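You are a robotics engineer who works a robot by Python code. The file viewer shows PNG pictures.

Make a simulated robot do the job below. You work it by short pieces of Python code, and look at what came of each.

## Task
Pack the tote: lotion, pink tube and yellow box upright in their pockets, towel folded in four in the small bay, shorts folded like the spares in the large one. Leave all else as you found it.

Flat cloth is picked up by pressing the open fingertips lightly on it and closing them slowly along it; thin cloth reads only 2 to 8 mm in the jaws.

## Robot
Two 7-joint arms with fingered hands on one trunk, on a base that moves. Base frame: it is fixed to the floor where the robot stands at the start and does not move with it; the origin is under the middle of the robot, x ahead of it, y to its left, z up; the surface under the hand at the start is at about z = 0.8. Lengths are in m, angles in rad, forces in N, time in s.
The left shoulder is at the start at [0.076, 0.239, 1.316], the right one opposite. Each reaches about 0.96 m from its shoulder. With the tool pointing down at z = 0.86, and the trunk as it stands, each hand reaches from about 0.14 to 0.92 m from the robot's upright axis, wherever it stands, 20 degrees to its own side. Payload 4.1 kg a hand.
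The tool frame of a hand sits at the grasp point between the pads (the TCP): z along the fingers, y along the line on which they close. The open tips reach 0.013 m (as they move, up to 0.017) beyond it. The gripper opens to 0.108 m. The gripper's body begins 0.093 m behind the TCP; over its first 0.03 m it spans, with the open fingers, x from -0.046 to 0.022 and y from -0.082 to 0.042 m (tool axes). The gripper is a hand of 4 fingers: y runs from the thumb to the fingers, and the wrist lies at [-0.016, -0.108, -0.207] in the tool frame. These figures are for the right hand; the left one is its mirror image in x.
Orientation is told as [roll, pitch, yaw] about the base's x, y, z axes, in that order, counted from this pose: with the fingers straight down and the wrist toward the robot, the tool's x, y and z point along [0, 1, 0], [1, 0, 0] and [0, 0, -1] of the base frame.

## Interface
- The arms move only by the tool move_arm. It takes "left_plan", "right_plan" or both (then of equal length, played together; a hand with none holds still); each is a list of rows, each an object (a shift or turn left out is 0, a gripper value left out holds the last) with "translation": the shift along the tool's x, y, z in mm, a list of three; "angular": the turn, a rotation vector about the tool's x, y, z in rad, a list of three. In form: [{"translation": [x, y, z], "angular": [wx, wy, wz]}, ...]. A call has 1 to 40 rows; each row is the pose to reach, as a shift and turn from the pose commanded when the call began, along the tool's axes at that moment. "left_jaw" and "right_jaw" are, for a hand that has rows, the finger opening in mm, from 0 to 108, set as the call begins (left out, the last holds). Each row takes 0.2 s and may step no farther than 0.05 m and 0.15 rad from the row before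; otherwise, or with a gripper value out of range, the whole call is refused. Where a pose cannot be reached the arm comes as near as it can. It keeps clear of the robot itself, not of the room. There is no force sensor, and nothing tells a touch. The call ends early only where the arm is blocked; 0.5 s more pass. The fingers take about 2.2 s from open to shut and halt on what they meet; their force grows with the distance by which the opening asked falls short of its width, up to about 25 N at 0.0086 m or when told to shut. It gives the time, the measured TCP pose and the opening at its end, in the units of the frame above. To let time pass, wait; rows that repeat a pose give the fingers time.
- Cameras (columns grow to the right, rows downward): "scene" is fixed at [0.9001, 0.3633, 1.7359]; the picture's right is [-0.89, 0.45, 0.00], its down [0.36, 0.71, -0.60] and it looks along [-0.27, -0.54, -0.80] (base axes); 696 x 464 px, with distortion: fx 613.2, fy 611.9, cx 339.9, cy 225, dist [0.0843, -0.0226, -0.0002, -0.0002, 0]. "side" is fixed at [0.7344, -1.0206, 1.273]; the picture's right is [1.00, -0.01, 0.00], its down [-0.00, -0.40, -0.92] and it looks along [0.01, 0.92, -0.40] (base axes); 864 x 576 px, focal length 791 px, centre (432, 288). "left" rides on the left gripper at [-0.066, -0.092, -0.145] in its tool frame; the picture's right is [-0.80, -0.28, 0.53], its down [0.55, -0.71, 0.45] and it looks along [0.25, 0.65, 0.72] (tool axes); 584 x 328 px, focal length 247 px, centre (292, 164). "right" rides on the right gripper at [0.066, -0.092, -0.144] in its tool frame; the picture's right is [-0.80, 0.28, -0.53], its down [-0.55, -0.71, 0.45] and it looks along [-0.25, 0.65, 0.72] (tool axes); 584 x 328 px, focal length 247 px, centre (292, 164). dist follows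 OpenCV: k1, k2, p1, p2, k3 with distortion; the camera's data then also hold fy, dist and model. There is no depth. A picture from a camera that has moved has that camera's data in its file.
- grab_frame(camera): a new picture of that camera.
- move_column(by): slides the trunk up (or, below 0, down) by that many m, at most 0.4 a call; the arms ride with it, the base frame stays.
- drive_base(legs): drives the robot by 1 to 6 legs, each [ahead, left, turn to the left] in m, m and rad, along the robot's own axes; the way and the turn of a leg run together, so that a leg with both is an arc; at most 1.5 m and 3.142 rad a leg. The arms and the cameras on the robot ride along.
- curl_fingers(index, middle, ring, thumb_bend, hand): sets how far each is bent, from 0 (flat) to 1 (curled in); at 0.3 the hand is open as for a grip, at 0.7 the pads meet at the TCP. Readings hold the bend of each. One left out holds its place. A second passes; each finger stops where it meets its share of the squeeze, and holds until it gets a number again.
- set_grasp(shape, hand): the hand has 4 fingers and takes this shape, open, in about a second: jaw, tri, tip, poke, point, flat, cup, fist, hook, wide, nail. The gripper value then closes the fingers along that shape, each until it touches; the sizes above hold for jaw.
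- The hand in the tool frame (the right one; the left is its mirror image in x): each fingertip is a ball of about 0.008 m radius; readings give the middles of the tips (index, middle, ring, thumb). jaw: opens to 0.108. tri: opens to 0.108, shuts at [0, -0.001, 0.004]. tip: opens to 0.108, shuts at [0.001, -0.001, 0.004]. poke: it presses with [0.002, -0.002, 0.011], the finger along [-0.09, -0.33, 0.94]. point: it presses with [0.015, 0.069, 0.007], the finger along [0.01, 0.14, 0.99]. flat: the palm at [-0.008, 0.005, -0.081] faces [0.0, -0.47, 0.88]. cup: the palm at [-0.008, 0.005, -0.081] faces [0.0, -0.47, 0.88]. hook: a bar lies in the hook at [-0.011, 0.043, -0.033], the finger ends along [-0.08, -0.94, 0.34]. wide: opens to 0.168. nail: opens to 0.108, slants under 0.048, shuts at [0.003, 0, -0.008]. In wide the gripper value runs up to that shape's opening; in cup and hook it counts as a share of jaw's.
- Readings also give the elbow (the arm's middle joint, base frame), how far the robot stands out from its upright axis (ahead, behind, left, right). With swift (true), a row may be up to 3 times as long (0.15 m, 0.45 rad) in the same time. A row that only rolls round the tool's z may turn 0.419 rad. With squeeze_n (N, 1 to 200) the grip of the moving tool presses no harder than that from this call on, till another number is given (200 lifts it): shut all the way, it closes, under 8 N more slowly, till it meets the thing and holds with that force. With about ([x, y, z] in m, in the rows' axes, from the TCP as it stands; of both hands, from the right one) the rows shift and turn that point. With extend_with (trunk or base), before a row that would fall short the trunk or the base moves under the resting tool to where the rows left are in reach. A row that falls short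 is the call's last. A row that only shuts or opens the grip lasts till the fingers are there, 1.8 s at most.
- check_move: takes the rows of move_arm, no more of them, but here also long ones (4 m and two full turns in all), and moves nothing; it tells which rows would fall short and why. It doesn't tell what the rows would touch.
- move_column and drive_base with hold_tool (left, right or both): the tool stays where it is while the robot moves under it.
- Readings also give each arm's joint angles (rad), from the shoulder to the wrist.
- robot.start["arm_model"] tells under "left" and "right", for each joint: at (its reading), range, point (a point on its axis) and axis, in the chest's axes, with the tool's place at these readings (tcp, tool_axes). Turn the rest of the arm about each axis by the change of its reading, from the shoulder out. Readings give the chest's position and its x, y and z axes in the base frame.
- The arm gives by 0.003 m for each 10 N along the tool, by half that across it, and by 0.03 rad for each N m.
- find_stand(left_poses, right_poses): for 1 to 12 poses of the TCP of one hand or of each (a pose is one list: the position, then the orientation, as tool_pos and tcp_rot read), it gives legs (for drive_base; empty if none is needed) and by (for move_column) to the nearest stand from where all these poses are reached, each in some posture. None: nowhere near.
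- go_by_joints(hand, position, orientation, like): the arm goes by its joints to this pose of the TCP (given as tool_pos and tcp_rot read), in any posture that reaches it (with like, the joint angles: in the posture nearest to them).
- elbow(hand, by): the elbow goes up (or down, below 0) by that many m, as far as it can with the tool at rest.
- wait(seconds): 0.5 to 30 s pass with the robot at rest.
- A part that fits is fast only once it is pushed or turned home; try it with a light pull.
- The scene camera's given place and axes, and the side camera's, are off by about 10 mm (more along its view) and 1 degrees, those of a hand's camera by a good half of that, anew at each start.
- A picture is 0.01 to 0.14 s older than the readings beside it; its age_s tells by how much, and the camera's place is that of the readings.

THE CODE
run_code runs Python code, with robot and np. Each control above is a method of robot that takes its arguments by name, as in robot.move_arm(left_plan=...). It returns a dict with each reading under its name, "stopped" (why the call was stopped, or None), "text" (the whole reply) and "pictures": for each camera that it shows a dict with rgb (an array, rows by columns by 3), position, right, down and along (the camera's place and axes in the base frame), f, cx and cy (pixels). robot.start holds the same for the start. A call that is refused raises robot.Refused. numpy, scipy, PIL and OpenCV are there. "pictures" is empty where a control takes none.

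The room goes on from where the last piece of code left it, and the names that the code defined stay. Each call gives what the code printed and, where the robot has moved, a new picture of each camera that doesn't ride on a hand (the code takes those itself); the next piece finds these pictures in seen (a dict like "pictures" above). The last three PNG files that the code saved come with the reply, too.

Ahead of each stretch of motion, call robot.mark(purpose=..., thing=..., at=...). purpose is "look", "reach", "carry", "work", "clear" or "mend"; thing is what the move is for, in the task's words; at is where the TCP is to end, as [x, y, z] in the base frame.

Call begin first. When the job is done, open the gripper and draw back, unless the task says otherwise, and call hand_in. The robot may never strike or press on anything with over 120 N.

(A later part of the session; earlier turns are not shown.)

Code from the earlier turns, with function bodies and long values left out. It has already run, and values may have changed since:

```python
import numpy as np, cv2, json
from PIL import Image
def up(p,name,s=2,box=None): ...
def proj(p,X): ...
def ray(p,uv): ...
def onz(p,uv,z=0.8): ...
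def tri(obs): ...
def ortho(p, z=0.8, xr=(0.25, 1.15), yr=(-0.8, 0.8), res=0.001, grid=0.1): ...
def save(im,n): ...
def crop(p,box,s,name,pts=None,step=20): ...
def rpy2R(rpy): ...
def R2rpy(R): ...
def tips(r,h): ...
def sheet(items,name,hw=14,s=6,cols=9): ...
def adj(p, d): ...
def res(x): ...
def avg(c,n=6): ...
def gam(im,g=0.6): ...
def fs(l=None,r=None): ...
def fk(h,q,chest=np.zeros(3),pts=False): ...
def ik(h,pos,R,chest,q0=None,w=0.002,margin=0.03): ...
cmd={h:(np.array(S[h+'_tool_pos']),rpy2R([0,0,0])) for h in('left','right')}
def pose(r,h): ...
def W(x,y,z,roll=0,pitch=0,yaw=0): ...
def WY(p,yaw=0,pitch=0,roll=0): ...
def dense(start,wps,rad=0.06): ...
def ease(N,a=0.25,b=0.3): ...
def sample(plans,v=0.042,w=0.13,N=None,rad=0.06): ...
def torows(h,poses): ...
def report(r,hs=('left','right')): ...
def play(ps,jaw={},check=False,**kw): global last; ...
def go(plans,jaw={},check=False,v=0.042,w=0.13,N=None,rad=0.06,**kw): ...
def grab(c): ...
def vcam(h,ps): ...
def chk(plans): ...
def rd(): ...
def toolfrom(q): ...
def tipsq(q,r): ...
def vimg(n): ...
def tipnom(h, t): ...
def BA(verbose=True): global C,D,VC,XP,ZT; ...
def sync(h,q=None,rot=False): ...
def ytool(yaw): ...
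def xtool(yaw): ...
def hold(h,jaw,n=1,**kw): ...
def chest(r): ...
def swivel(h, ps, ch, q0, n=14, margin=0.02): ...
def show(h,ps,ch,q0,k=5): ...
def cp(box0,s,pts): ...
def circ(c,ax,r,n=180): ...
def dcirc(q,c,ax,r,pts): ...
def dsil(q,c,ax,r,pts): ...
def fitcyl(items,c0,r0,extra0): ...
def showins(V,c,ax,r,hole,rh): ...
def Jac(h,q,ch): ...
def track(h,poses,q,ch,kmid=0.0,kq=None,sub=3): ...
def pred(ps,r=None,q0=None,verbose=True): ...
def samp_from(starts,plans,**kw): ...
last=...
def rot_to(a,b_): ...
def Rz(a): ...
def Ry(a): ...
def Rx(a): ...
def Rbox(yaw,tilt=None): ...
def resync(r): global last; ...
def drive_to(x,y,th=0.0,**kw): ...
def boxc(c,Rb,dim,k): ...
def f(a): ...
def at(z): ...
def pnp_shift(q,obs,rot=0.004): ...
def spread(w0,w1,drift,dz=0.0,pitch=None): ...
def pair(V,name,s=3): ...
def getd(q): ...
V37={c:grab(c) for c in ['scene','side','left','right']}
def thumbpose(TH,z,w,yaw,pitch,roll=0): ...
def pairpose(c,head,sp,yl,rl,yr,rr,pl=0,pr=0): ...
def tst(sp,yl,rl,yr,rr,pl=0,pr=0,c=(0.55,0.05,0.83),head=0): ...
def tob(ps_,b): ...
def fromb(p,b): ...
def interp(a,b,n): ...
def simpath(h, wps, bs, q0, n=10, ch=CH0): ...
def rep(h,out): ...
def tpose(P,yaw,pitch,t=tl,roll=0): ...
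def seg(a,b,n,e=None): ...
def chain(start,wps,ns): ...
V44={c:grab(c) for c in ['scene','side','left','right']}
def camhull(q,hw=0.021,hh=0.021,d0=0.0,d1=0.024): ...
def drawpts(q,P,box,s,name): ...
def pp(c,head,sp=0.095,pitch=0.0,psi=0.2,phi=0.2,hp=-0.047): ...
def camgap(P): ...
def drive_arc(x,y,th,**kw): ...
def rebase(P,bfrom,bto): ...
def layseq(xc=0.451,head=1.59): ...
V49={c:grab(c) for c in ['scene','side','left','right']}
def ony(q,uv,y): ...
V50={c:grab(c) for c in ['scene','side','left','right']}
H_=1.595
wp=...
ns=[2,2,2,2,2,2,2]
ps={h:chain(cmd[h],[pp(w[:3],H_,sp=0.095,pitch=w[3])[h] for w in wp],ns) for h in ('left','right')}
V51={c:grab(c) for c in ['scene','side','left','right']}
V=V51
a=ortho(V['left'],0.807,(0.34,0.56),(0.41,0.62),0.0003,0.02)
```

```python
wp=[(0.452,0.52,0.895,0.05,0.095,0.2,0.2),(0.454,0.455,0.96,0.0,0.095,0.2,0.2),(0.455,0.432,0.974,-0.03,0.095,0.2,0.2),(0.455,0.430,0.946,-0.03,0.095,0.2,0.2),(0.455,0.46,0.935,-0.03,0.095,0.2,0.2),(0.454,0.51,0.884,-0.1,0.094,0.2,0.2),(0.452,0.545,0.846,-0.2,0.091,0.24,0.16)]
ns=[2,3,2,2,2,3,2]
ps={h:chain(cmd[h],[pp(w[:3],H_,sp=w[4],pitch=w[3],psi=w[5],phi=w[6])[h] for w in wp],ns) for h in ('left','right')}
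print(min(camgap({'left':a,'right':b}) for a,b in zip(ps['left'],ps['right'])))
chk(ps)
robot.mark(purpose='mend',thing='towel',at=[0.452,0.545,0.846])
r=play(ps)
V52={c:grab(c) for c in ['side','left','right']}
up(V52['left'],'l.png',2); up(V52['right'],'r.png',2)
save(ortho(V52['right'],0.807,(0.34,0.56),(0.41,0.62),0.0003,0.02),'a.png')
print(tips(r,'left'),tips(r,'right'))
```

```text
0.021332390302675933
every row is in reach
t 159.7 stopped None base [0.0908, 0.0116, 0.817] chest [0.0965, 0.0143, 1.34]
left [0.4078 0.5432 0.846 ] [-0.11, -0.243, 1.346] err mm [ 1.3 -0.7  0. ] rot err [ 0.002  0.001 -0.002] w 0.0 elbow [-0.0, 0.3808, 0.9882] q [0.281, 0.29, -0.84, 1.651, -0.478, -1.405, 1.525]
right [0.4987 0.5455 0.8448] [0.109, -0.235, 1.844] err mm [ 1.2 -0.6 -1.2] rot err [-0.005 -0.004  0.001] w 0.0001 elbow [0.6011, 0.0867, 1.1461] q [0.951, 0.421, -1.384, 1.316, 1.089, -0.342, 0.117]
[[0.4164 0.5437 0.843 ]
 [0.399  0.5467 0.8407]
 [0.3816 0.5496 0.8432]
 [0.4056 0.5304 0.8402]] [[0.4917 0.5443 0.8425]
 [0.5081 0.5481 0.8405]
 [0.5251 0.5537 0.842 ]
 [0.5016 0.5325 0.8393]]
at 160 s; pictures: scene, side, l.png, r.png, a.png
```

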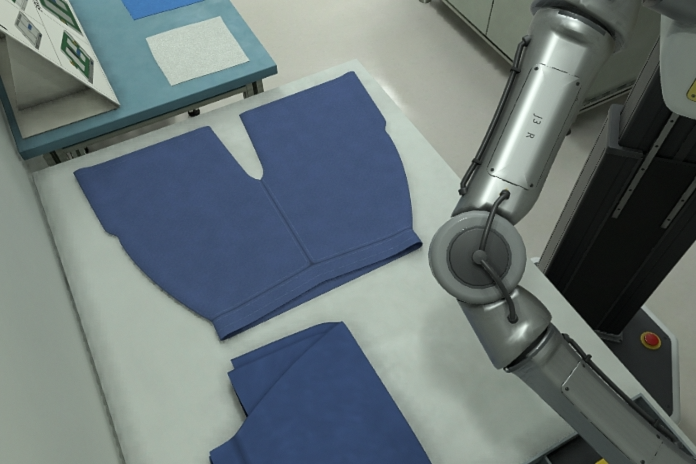

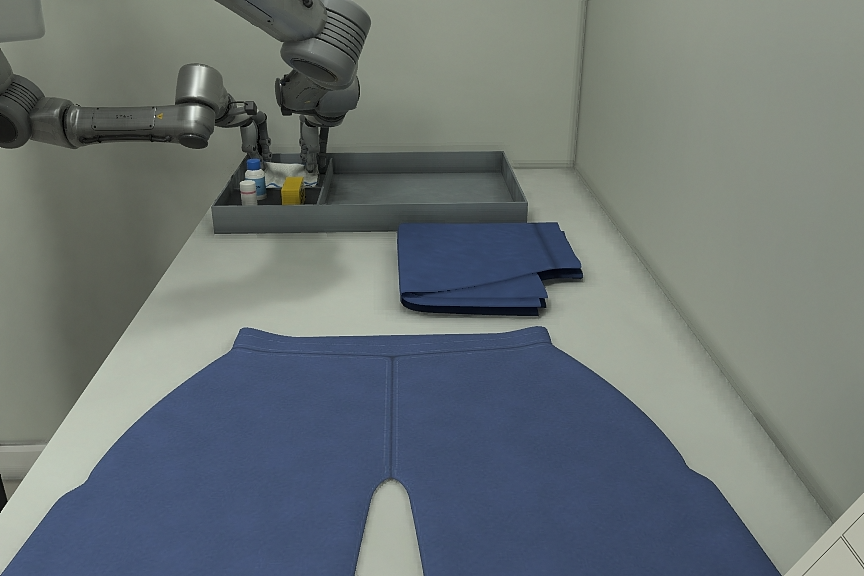

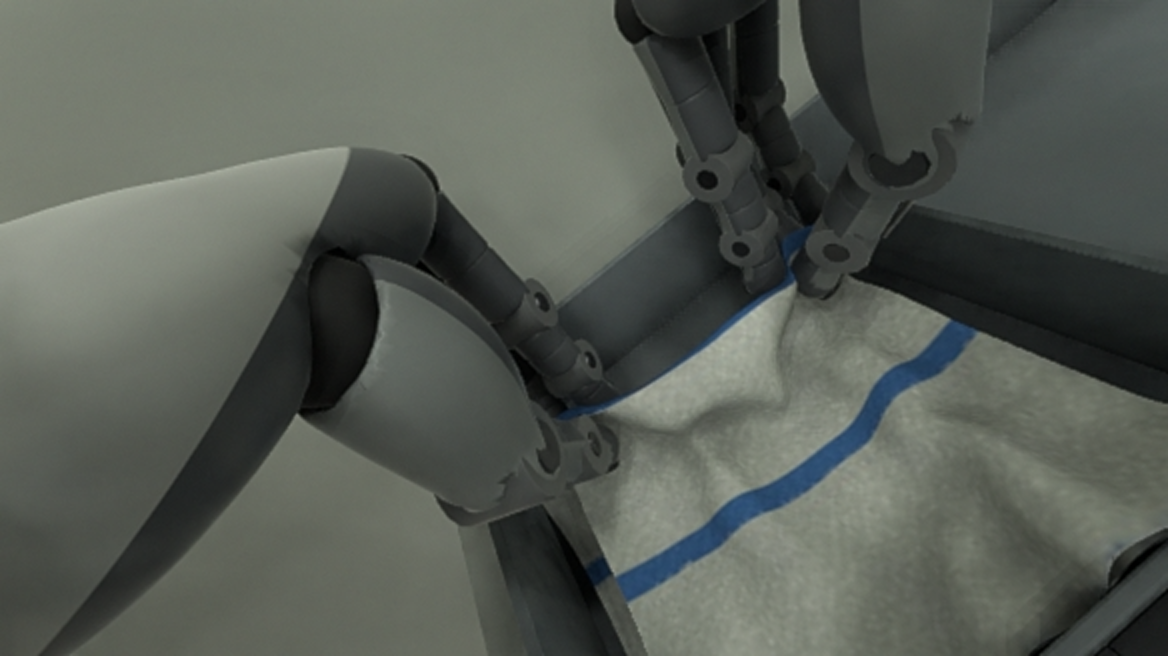

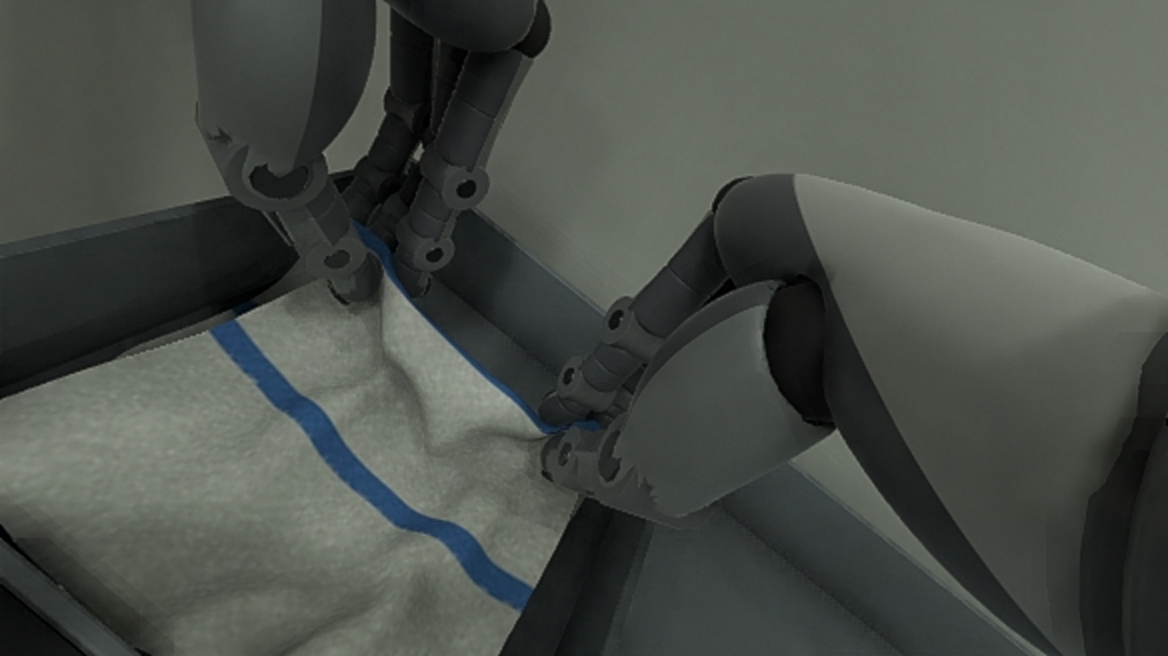

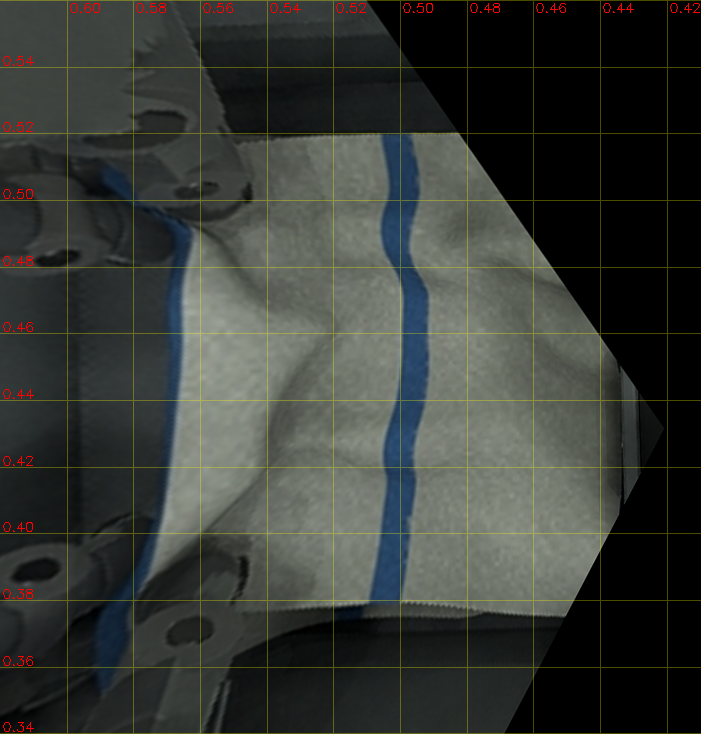

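```python
V=V52
print('R index mid',tri([(V['left'],(353.5,89.5)),(V['right'],(309,160))]),'distal',tri([(V['left'],(370,123.5)),(V['right'],(284.5,188))]))
print('L index mid',tri([(V['left'],(271,150.5)),(V['right'],(233.5,94))]),'distal',tri([(V['left'],(294.5,179.5)),(V['right'],(217,127.5))]))
print('far rim',onz(V['left'],(300,135),0.848),onz(V['left'],(340,105),0.848),onz(V['right'],(260,124),0.848),onz(V['right'],(450,276),0.848))
print('far foot',onz(V['left'],(330,163),0.804),onz(V['right'],(250,161),0.804))
crop(V['left'],(400,200,584,328),6,'a.png',step=20)
im=Image.open('a.png'); im=Image.fromarray((255*(np.array(im)/255.)**0.6).astype(np.uint8)); im.save('a.png')
crop(V['right'],(0,180,200,328),5,'b.png',step=20)
im=Image.open('b.png'); im=Image.fromarray((255*(np.array(im)/255.)**0.6).astype(np.uint8)); im.save('b.png')
```

```text
R index mid (array([0.4851, 0.5432, 0.8866]), [array([0.2, 0.2]), array([ 0.1, -0.2])]) distal (array([0.4842, 0.539 , 0.8604]), [array([0.3, 0.3]), array([ 0.2, -0.3])])
L index mid (array([0.421 , 0.546 , 0.8874]), [array([0.1, 0.1]), array([ 0. , -0.1])]) distal (array([0.4211, 0.544 , 0.8593]), [array([0.1, 0.1]), array([ 0.1, -0.1])])
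far rim [0.4497 0.6059 0.848 ] [0.4954 0.6037 0.848 ] [0.4293 0.6014 0.848 ] [0.6458 0.6052 0.848 ]
far foot [0.4583 0.6005 0.804 ] [0.4386 0.6045 0.804 ]
at 160 s; pictures: a.png, b.png
```

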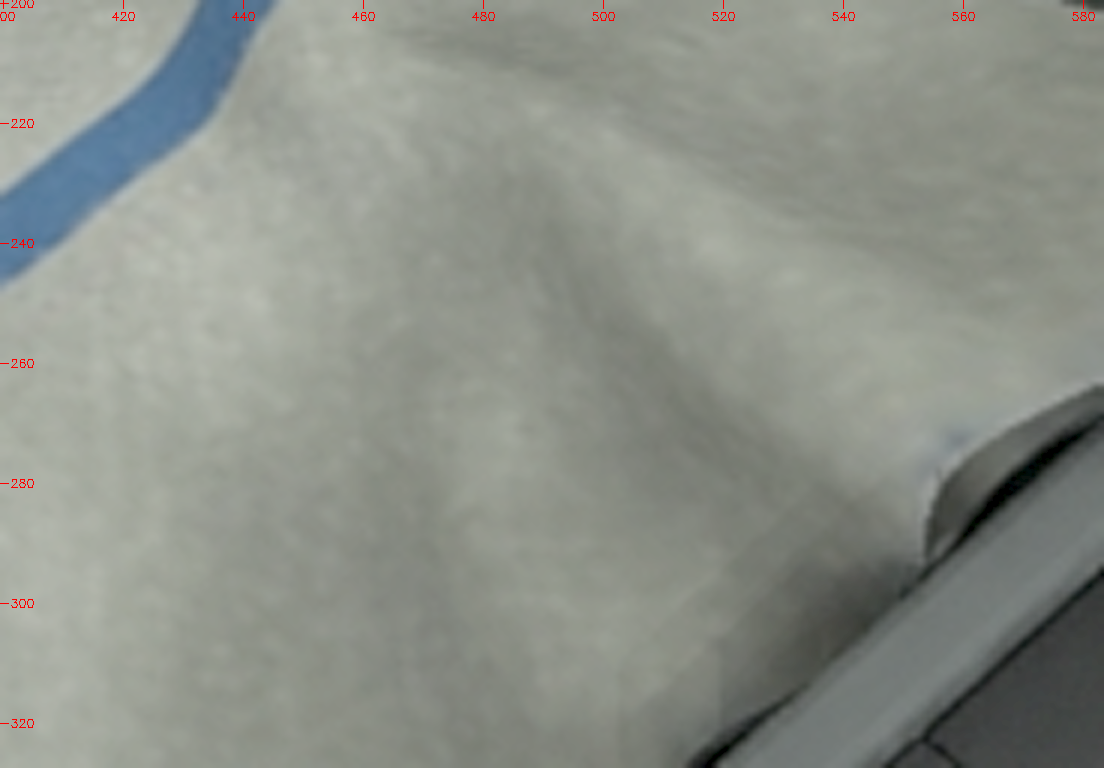

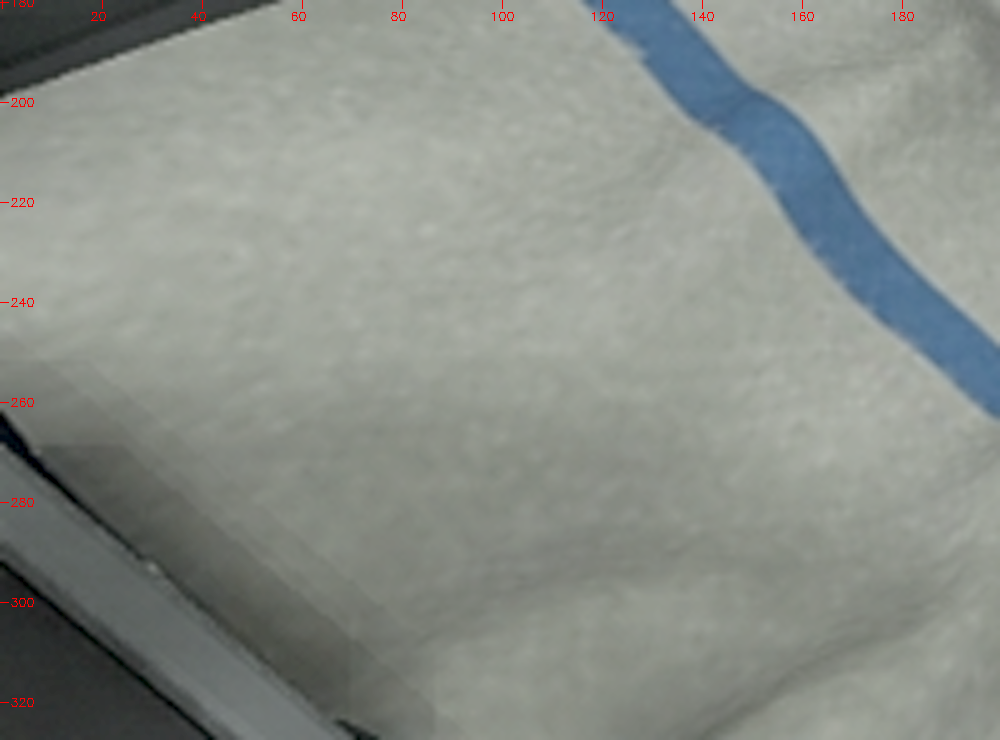

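```python
wp=[(0.4515,0.561,0.832,-0.2,0.090,0.24,0.16),(0.451,0.571,0.8235,-0.18,0.090,0.24,0.16)]
ps={h:chain(cmd[h],[pp(w[:3],H_,sp=w[4],pitch=w[3],psi=w[5],phi=w[6])[h] for w in wp],[2,2]) for h in ('left','right')}
robot.mark(purpose='carry',thing='towel',at=[0.451,0.571,0.8235])
r=play(ps)
V53={c:grab(c) for c in ['side','left','right']}
up(V53['left'],'l.png',2); up(V53['right'],'r.png',2)
print(tips(r,'left'),tips(r,'right'))
```

```text
t 162.1 stopped None base [0.0908, 0.0116, 0.817] chest [0.0954, 0.0138, 1.3397]
left [0.4076 0.5703 0.825 ] [-0.121, -0.224, 1.35] err mm [1.6 0.4 1.5] rot err [ 0.001 -0.005 -0.   ] w 0.0 elbow [-0.0025, 0.3863, 0.9927] q [0.302, 0.314, -0.824, 1.566, -0.433, -1.316, 1.56]
right [0.497  0.5715 0.8232] [0.114, -0.224, 1.841] err mm [ 1.  -0.6 -0.3] rot err [ 0.003 -0.002 -0.   ] w 0.0001 elbow [0.5806, 0.1335, 1.158] q [1.035, 0.318, -1.489, 1.126, 1.356, -0.264, -0.054]
[[0.4162 0.5708 0.822 ]
 [0.3982 0.5726 0.8199]
 [0.3809 0.5754 0.8219]
 [0.405  0.557  0.8191]] [[0.4893 0.5688 0.821 ]
 [0.5064 0.5741 0.8188]
 [0.5234 0.5796 0.8202]
 [0.5012 0.5576 0.8173]]
at 162 s; pictures: scene, side, l.png, r.png
```

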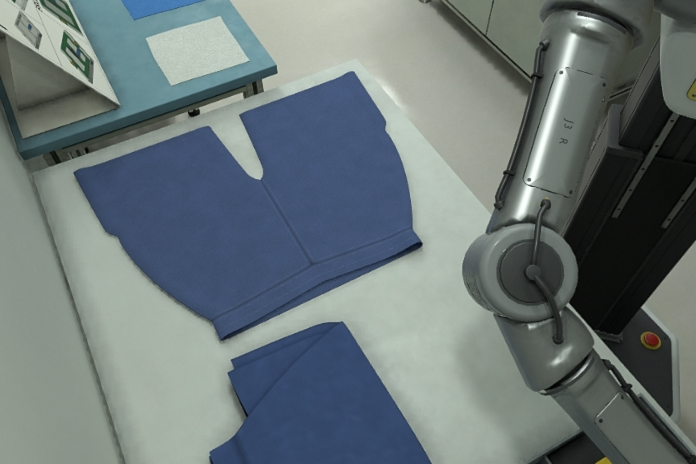

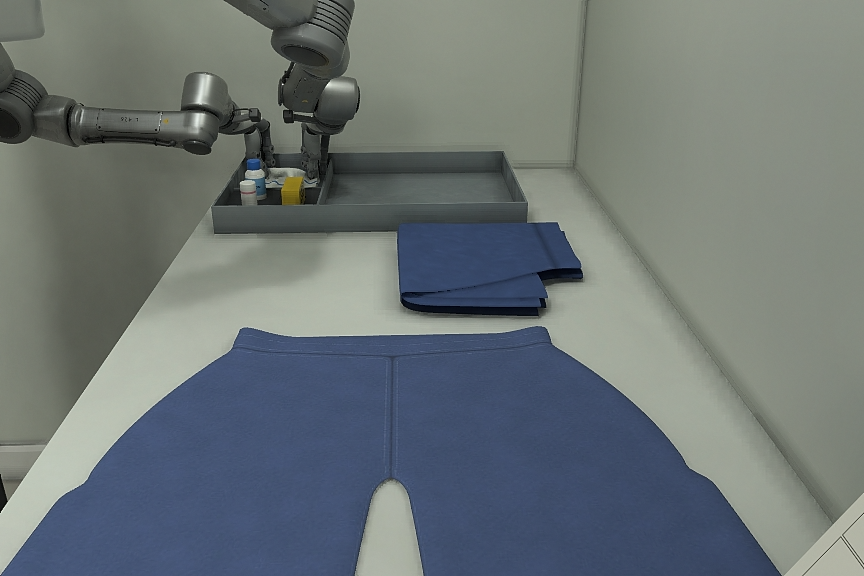

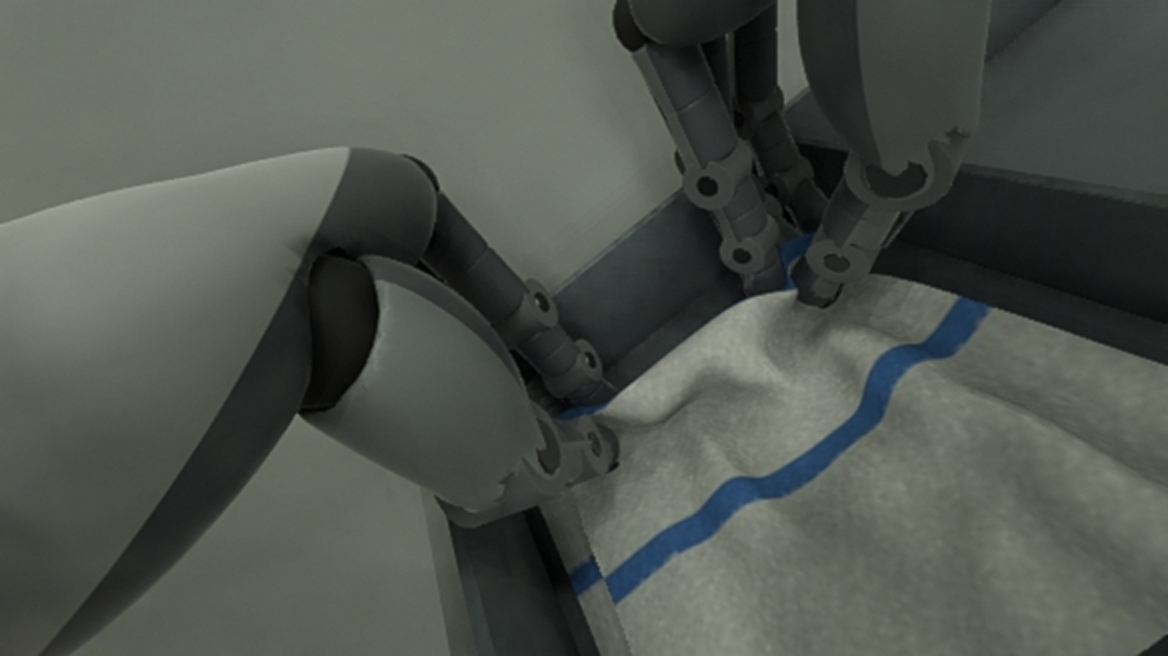

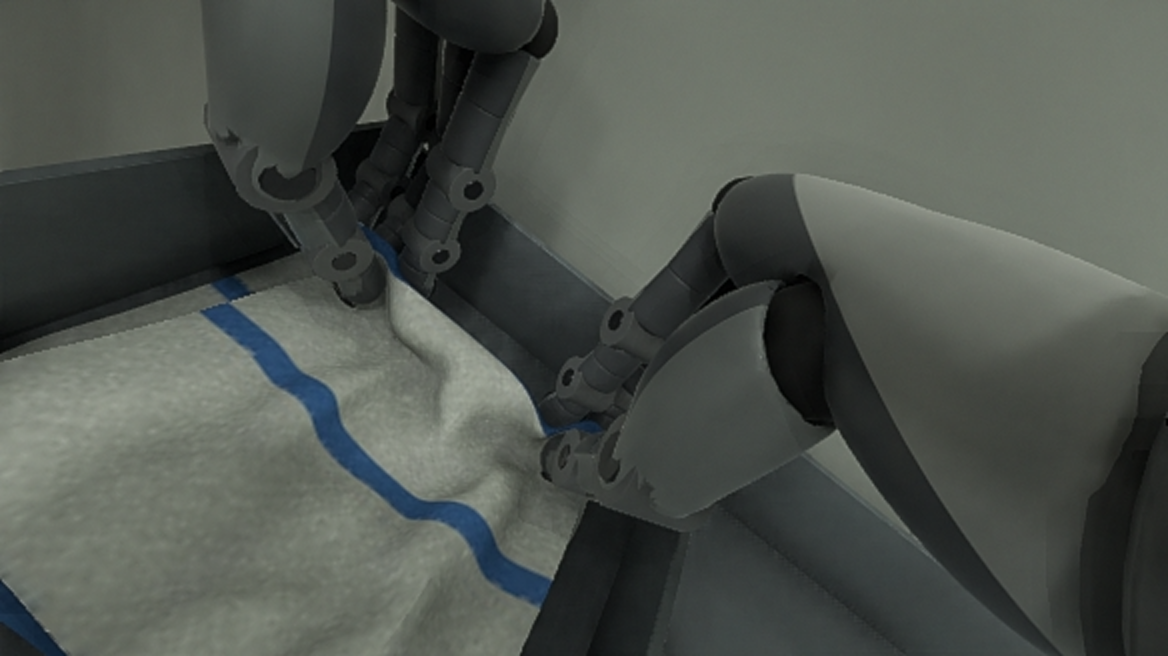

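```python
robot.mark(purpose='clear',thing='towel',at=[0.451,0.53,0.95])
def P_(w): return pp(w[:3],H_,sp=w[4],pitch=w[3],psi=w[5],phi=w[6])
wp=[(0.451,0.569,0.8235,-0.18,0.090,0.24,0.16),(0.451,0.568,0.825,-0.18,0.090,0.24,0.16),(0.451,0.566,0.86,-0.15,0.092,0.24,0.16),(0.453,0.53,0.95,-0.05,0.11,0.24,0.16)]
ps={h:chain(cmd[h],[P_(w)[h] for w in wp],[2,2,2,3]) for h in ('left','right')}
r=play(ps,jaw={'left':14,'right':14})
V54={c:grab(c) for c in ['side','left','right']}
def upg(q,name,s=2,box=None,g=0.7):
    im=q['rgb'] if box is None else q['rgb'][box[1]:box[3],box[0]:box[2]]
    im=cv2.resize(np.ascontiguousarray(im),None,fx=s,fy=s,interpolation=cv2.INTER_CUBIC)
    Image.fromarray((255*(im/255.)**g).astype(np.uint8)).save(name)
upg(V54['left'],'l.png'); upg(V54['right'],'r.png'); upg(V54['side'],'d.png',6,(200,120,360,240))
```

```text
t 164.7 stopped None base [0.0908, 0.0116, 0.817] chest [0.0968, 0.0143, 1.3396]
left [0.3963 0.5287 0.9513] [-0.152, -0.101, 1.355] err mm [-1.7  0.   1.3] rot err [ 0.004 -0.005  0.   ] w 0.0149 elbow [0.0183, 0.3956, 0.9958] q [0.342, 0.291, -0.724, 1.97, -0.258, -1.71, 1.346]
right [0.5094 0.5293 0.95  ] [0.146, -0.098, 1.833] err mm [ 1.4 -2.   0. ] rot err [ 0.003 -0.001 -0.003] w 0.0137 elbow [0.6448, 0.0864, 1.2306] q [1.15, 0.567, -1.412, 1.553, 1.197, -0.562, 0.298]
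at 165 s; pictures: scene, side, l.png, r.png, d.png
```

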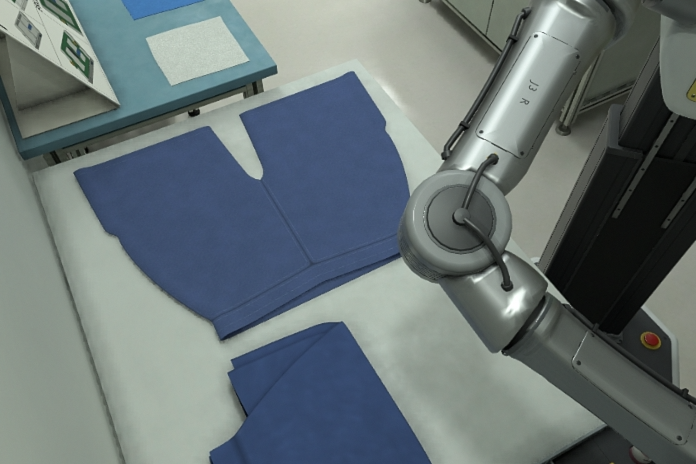

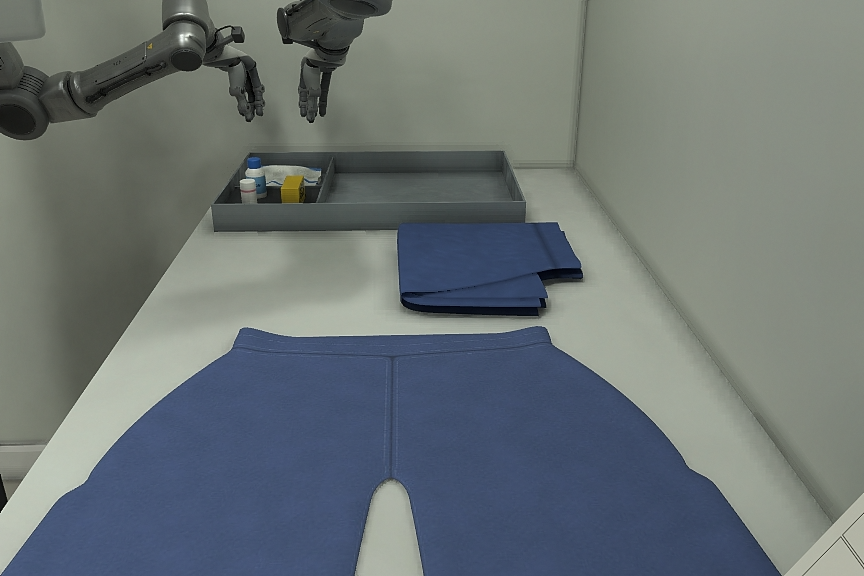

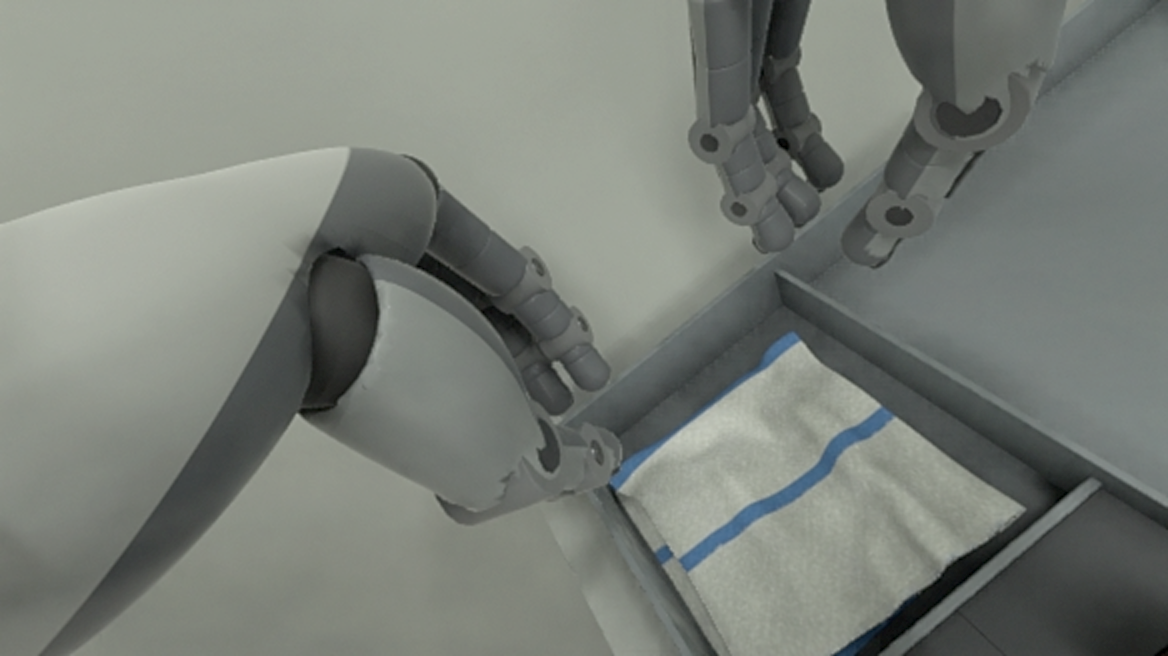

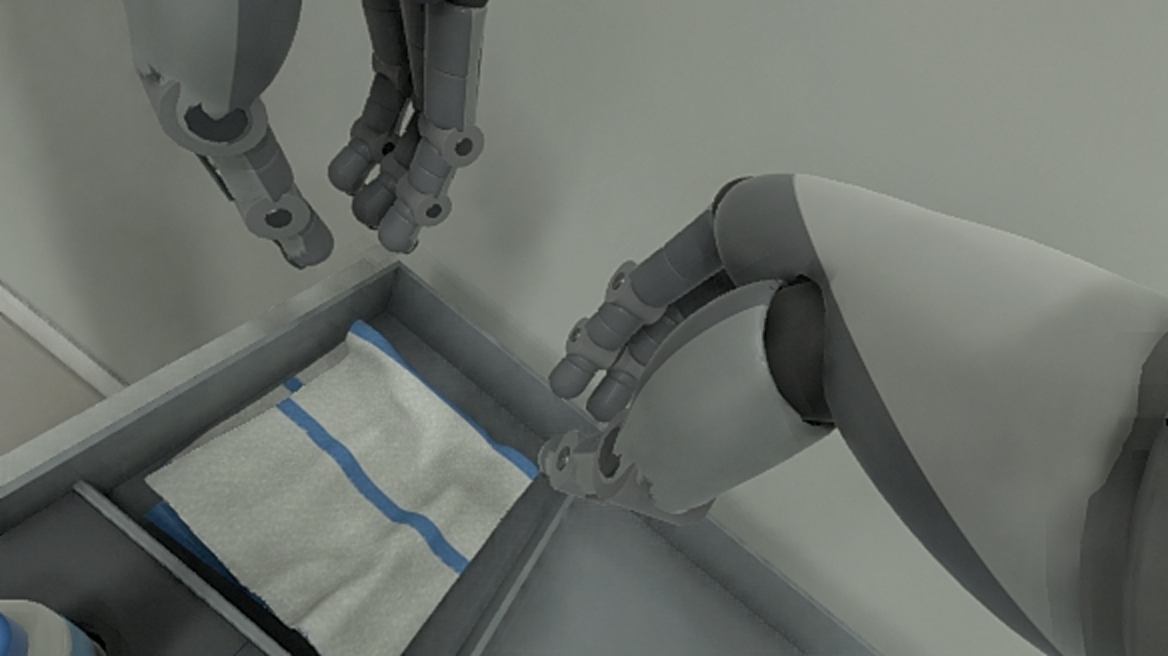

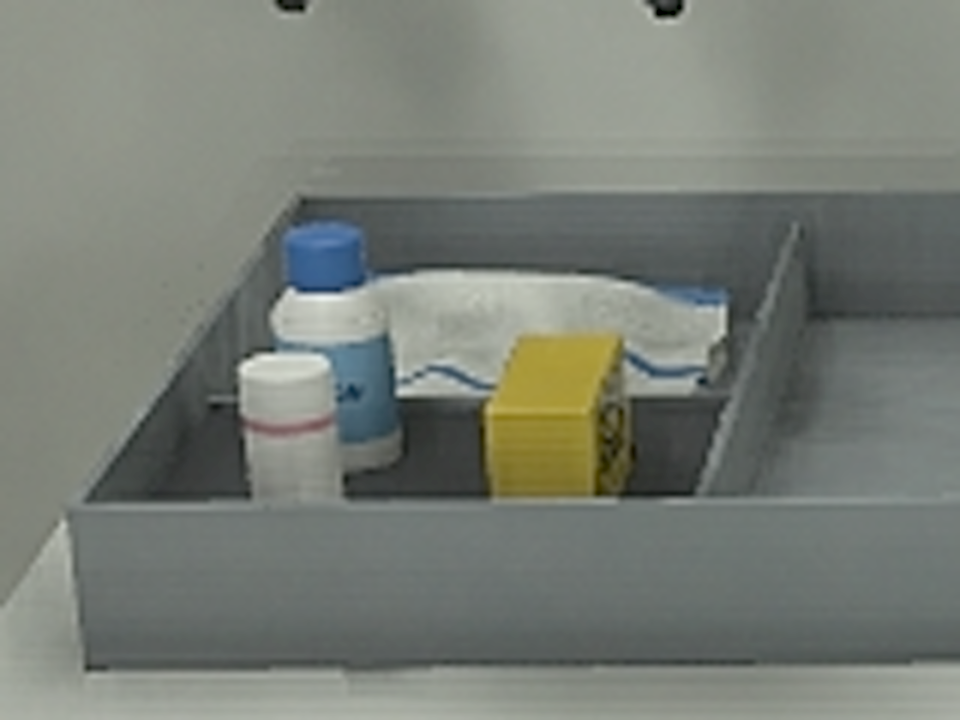

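```python
V=V54
print('spine R',tri([(V['left'],(396.5,166.5)),(V['side'],(321,168.5))]))
print('spine L',tri([(V['right'],(179,160.5)),(V['left'],(305,242))]))
print('spine top mid',ony(V['side'],(278.3,165.3),0.575))
print('corner R',tri([(V['left'],(513,255))]+[(V['left'],(513,255))]) if False else onz(V['left'],(513,255),0.81),'corner L',onz(V['right'],(72.5,239.5),0.81),'bot',onz(V['right'],(72.5,257.5),0.807))
print('rim corner',tri([(V['right'],(199.5,130.5)),(V['side'],(250,152.7))]))
print('div L',onz(V['right'],(38,242),0.83),'div R',onz(V['left'],(548,241),0.83),'main far',tri([(V['left'],(388.5,135.5)),(V['side'],(332.7,157))]))
for nm,q in (('before',V50['side']),('after',V['side'])):
    crop(q,(200,140,540,245),3,nm+'.png',step=20)
save(ortho(V['left'],0.811,(0.34,0.56),(0.41,0.63),0.0003,0.02),'a.png')
```

```text
spine R (array([0.5176, 0.5774, 0.8229]), [array([ 0.1, -0.2]), array([-0.1,  0.1])])
spine L (array([0.3738, 0.5733, 0.825 ]), [array([-0.6,  0.6]), array([-0.5, -0.7])])
spine top mid [0.4304 0.575  0.8309]
corner R [0.5196 0.4458 0.81  ] corner L [0.3769 0.4527 0.81  ] bot [0.3896 0.4439 0.807 ]
rim corner (array([0.3656, 0.6115, 0.8484]), [array([0.4, 0.5]), array([-0.4, -0.2])])
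div L [0.3713 0.4346 0.83  ] div R [0.5382 0.4368 0.83  ] main far (array([0.539 , 0.6107, 0.8382]), [array([ 0.1, -0.4]), array([-0.2,  0.2])])
at 165 s; pictures: before.png, after.png, a.png
```

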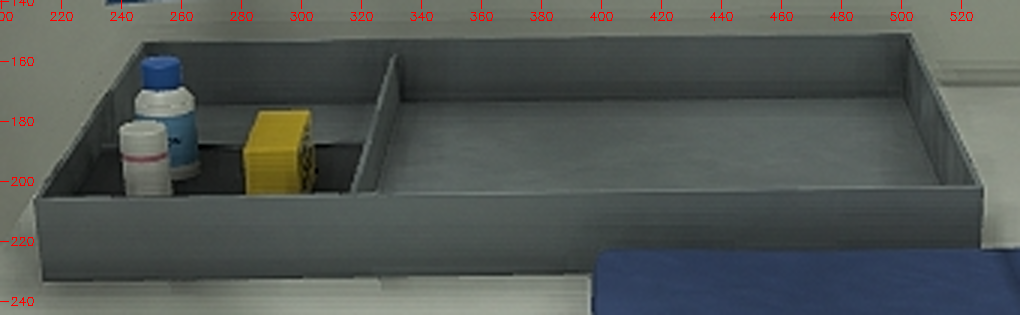

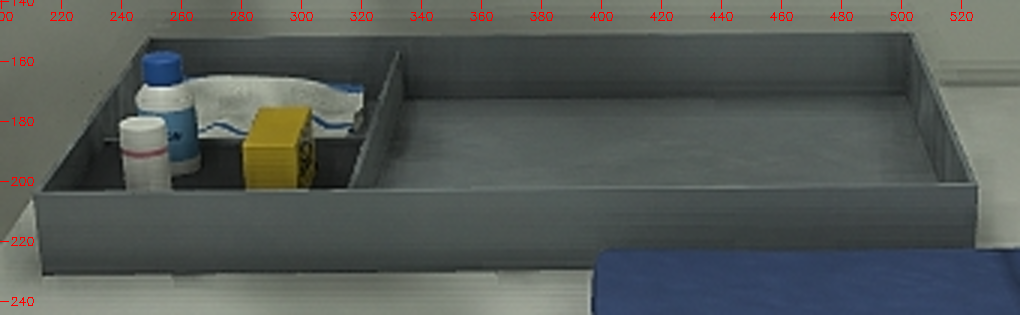

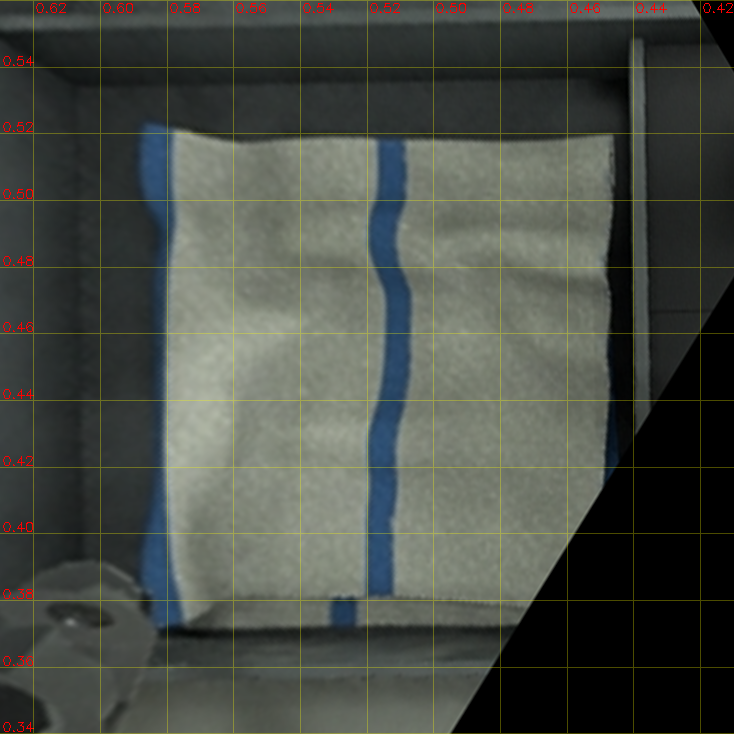

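```python
a=ortho(V44['scene'],0.804,(0.35,1.08),(-0.66,0.28),0.0008,0.05); save(a,'a.png')
im=Image.open('a.png'); im=Image.fromarray((255*(np.array(im)/255.)**0.7).astype(np.uint8)); im.save('a.png')
upg(V54['side'],'b.png',4,(380,205,600,330),0.6)
upg(V44['scene'],'c.png',4,(190,220,440,464),0.6)
```

```text
at 165 s; pictures: a.png, b.png, c.png
```

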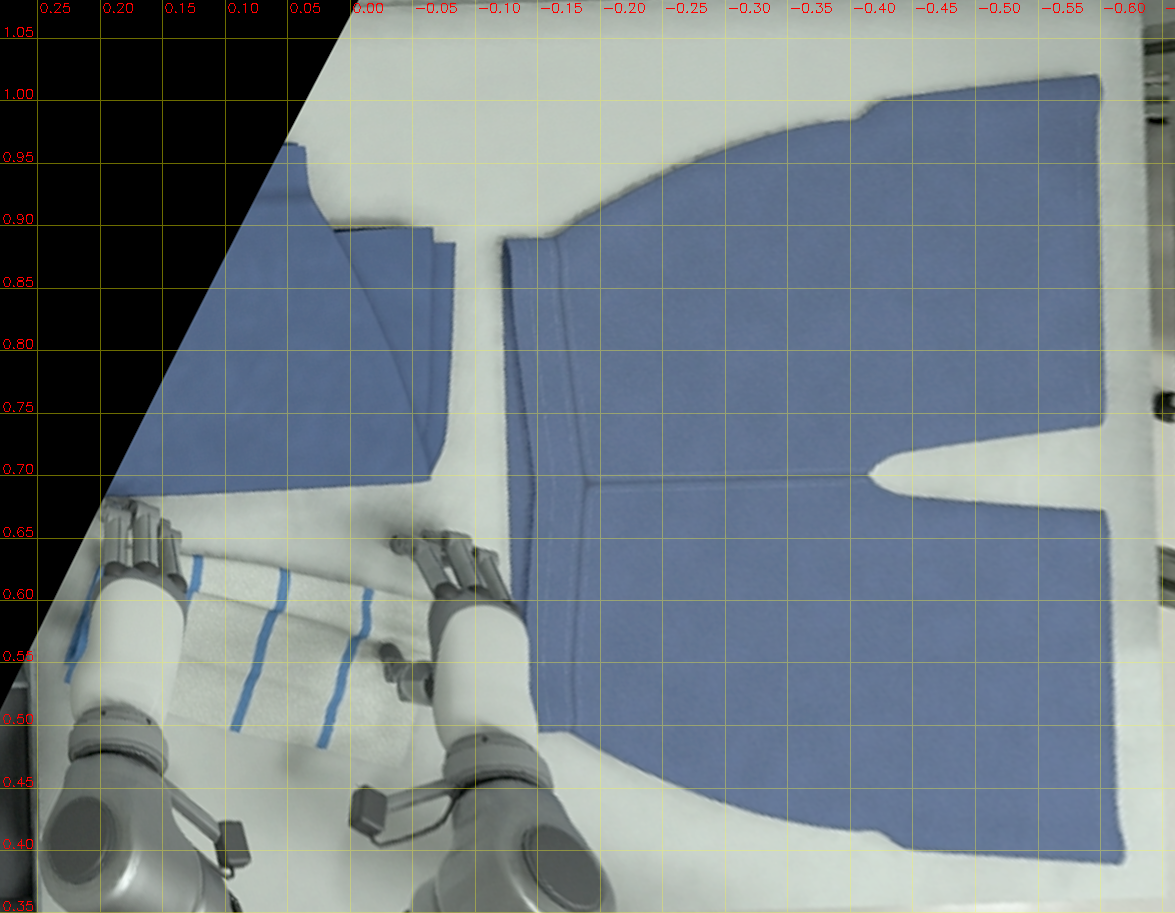

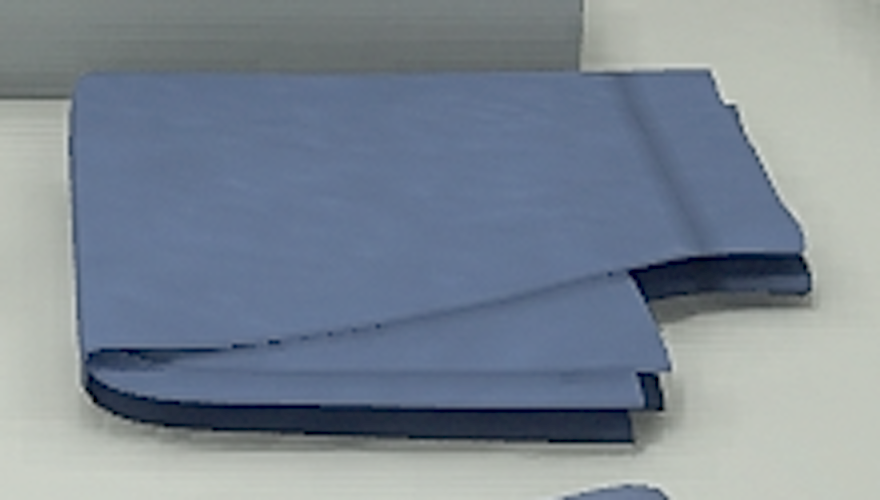

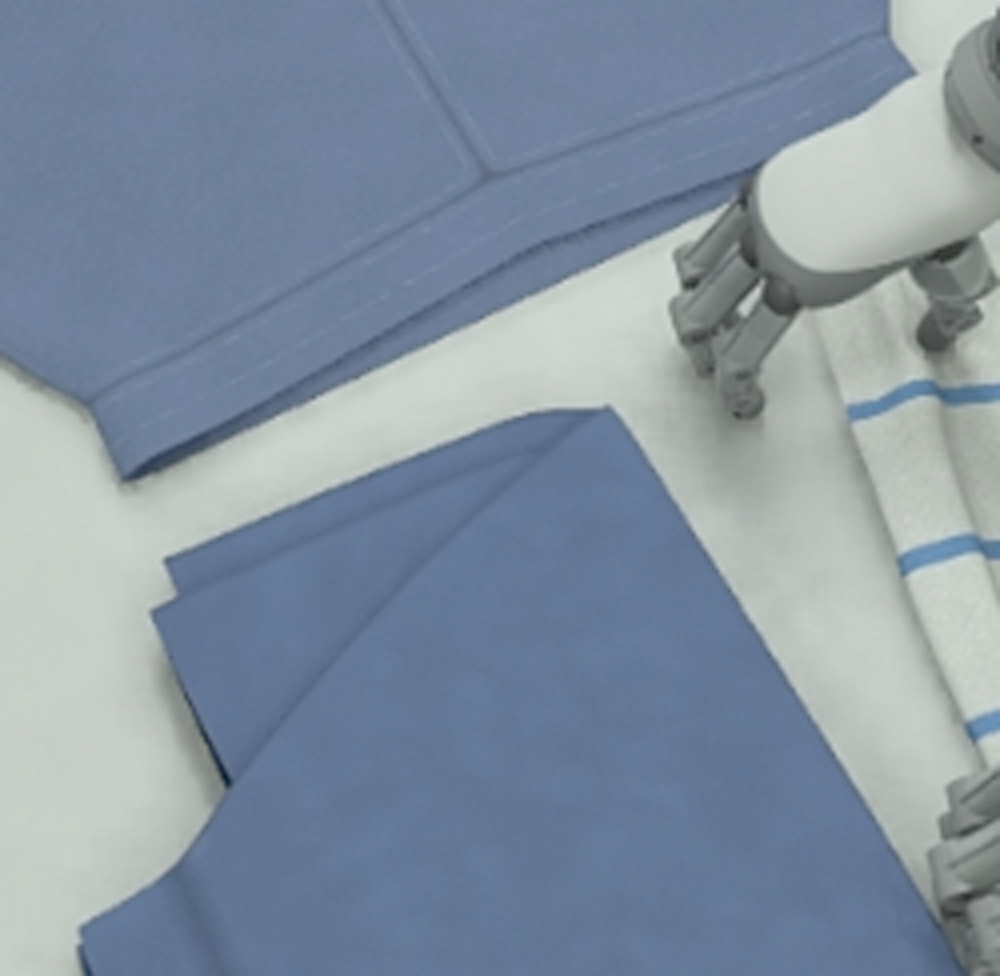

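```python
def gsave(a,n,g=0.7):
    save(a,n); im=Image.open(n); Image.fromarray((255*(np.array(im)/255.)**g).astype(np.uint8)).save(n)
Sc=grab('scene')
gsave(ortho(V37['scene'],0.806,(0.44,0.60),(-0.24,-0.08),0.00025,0.02),'a.png')
gsave(ortho(V37['scene'],0.803,(0.34,0.50),(-0.66,-0.50),0.00025,0.02),'b.png')
upg(Sc,'c.png',2)
print('waist near',tri([(V37['scene'],(422.5,243)),(V37['side'],(244,327.5))]),'waist far',tri([(V37['scene'],(221.5,340)),(V37['side'],(545,326.5))]))
bnow=tuple(last['robot x, y, heading'])
for b3 in [(0.17,-0.28,0.0),(0.14,-0.28,0.0),(0.2,-0.28,0.0)]:
    Lw=[W(0.505,-0.155,0.92),W(0.505,-0.155,0.81),W(0.69,-0.15,0.98),W(0.875,-0.145,0.82)]
    Rw=[W(0.404,-0.585,0.92),W(0.404,-0.585,0.81),W(0.704,-0.578,1.10),W(1.005,-0.57,0.82)]
    print(b3); chk({'left':[WY([0.40,0.5,0.97],1.2)]+[rebase(w,b3,bnow) for w in Lw],'right':[WY([0.55,0.3,0.98],1.3)]+[rebase(w,b3,bnow) for w in Rw]})
```

```text
waist near (array([ 0.5018, -0.1308,  0.8165]), [array([-0.8,  0.6]), array([-1.4, -0.5])]) waist far (array([ 0.8866, -0.1195,  0.8092]), [array([ 0.4, -0.1]), array([0.5, 0. ])])
(0.17, -0.28, 0.0)
right hand would fall short: row 2 (row 2: joint 3, 4 at its end (1 is at the shoulder); short by 0.155 m and 0.227 rad; another posture of the arm reaches the last pose; with extend_with the robot looks for a place from which the rows are in reach)
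(0.14, -0.28, 0.0)
right hand would fall short: row 2, 5 (row 2: joint 3, 4 at its end (1 is at the shoulder); short by 0.101 m and 0.175 rad; the last pose is in reach with the trunk moved by -0.05 m; with extend_with the robot looks for a place from which the rows are in reach)
(0.2, -0.28, 0.0)
right hand would fall short: row 2, 3, 4 (row 2: joint 3, 4 at its end (1 is at the shoulder); short by 0.194 m and 0.262 rad; another posture of the arm reaches the last pose; with extend_with the robot looks for a place from which the rows are in reach)
at 165 s; pictures: scene, side, a.png, b.png, c.png
```

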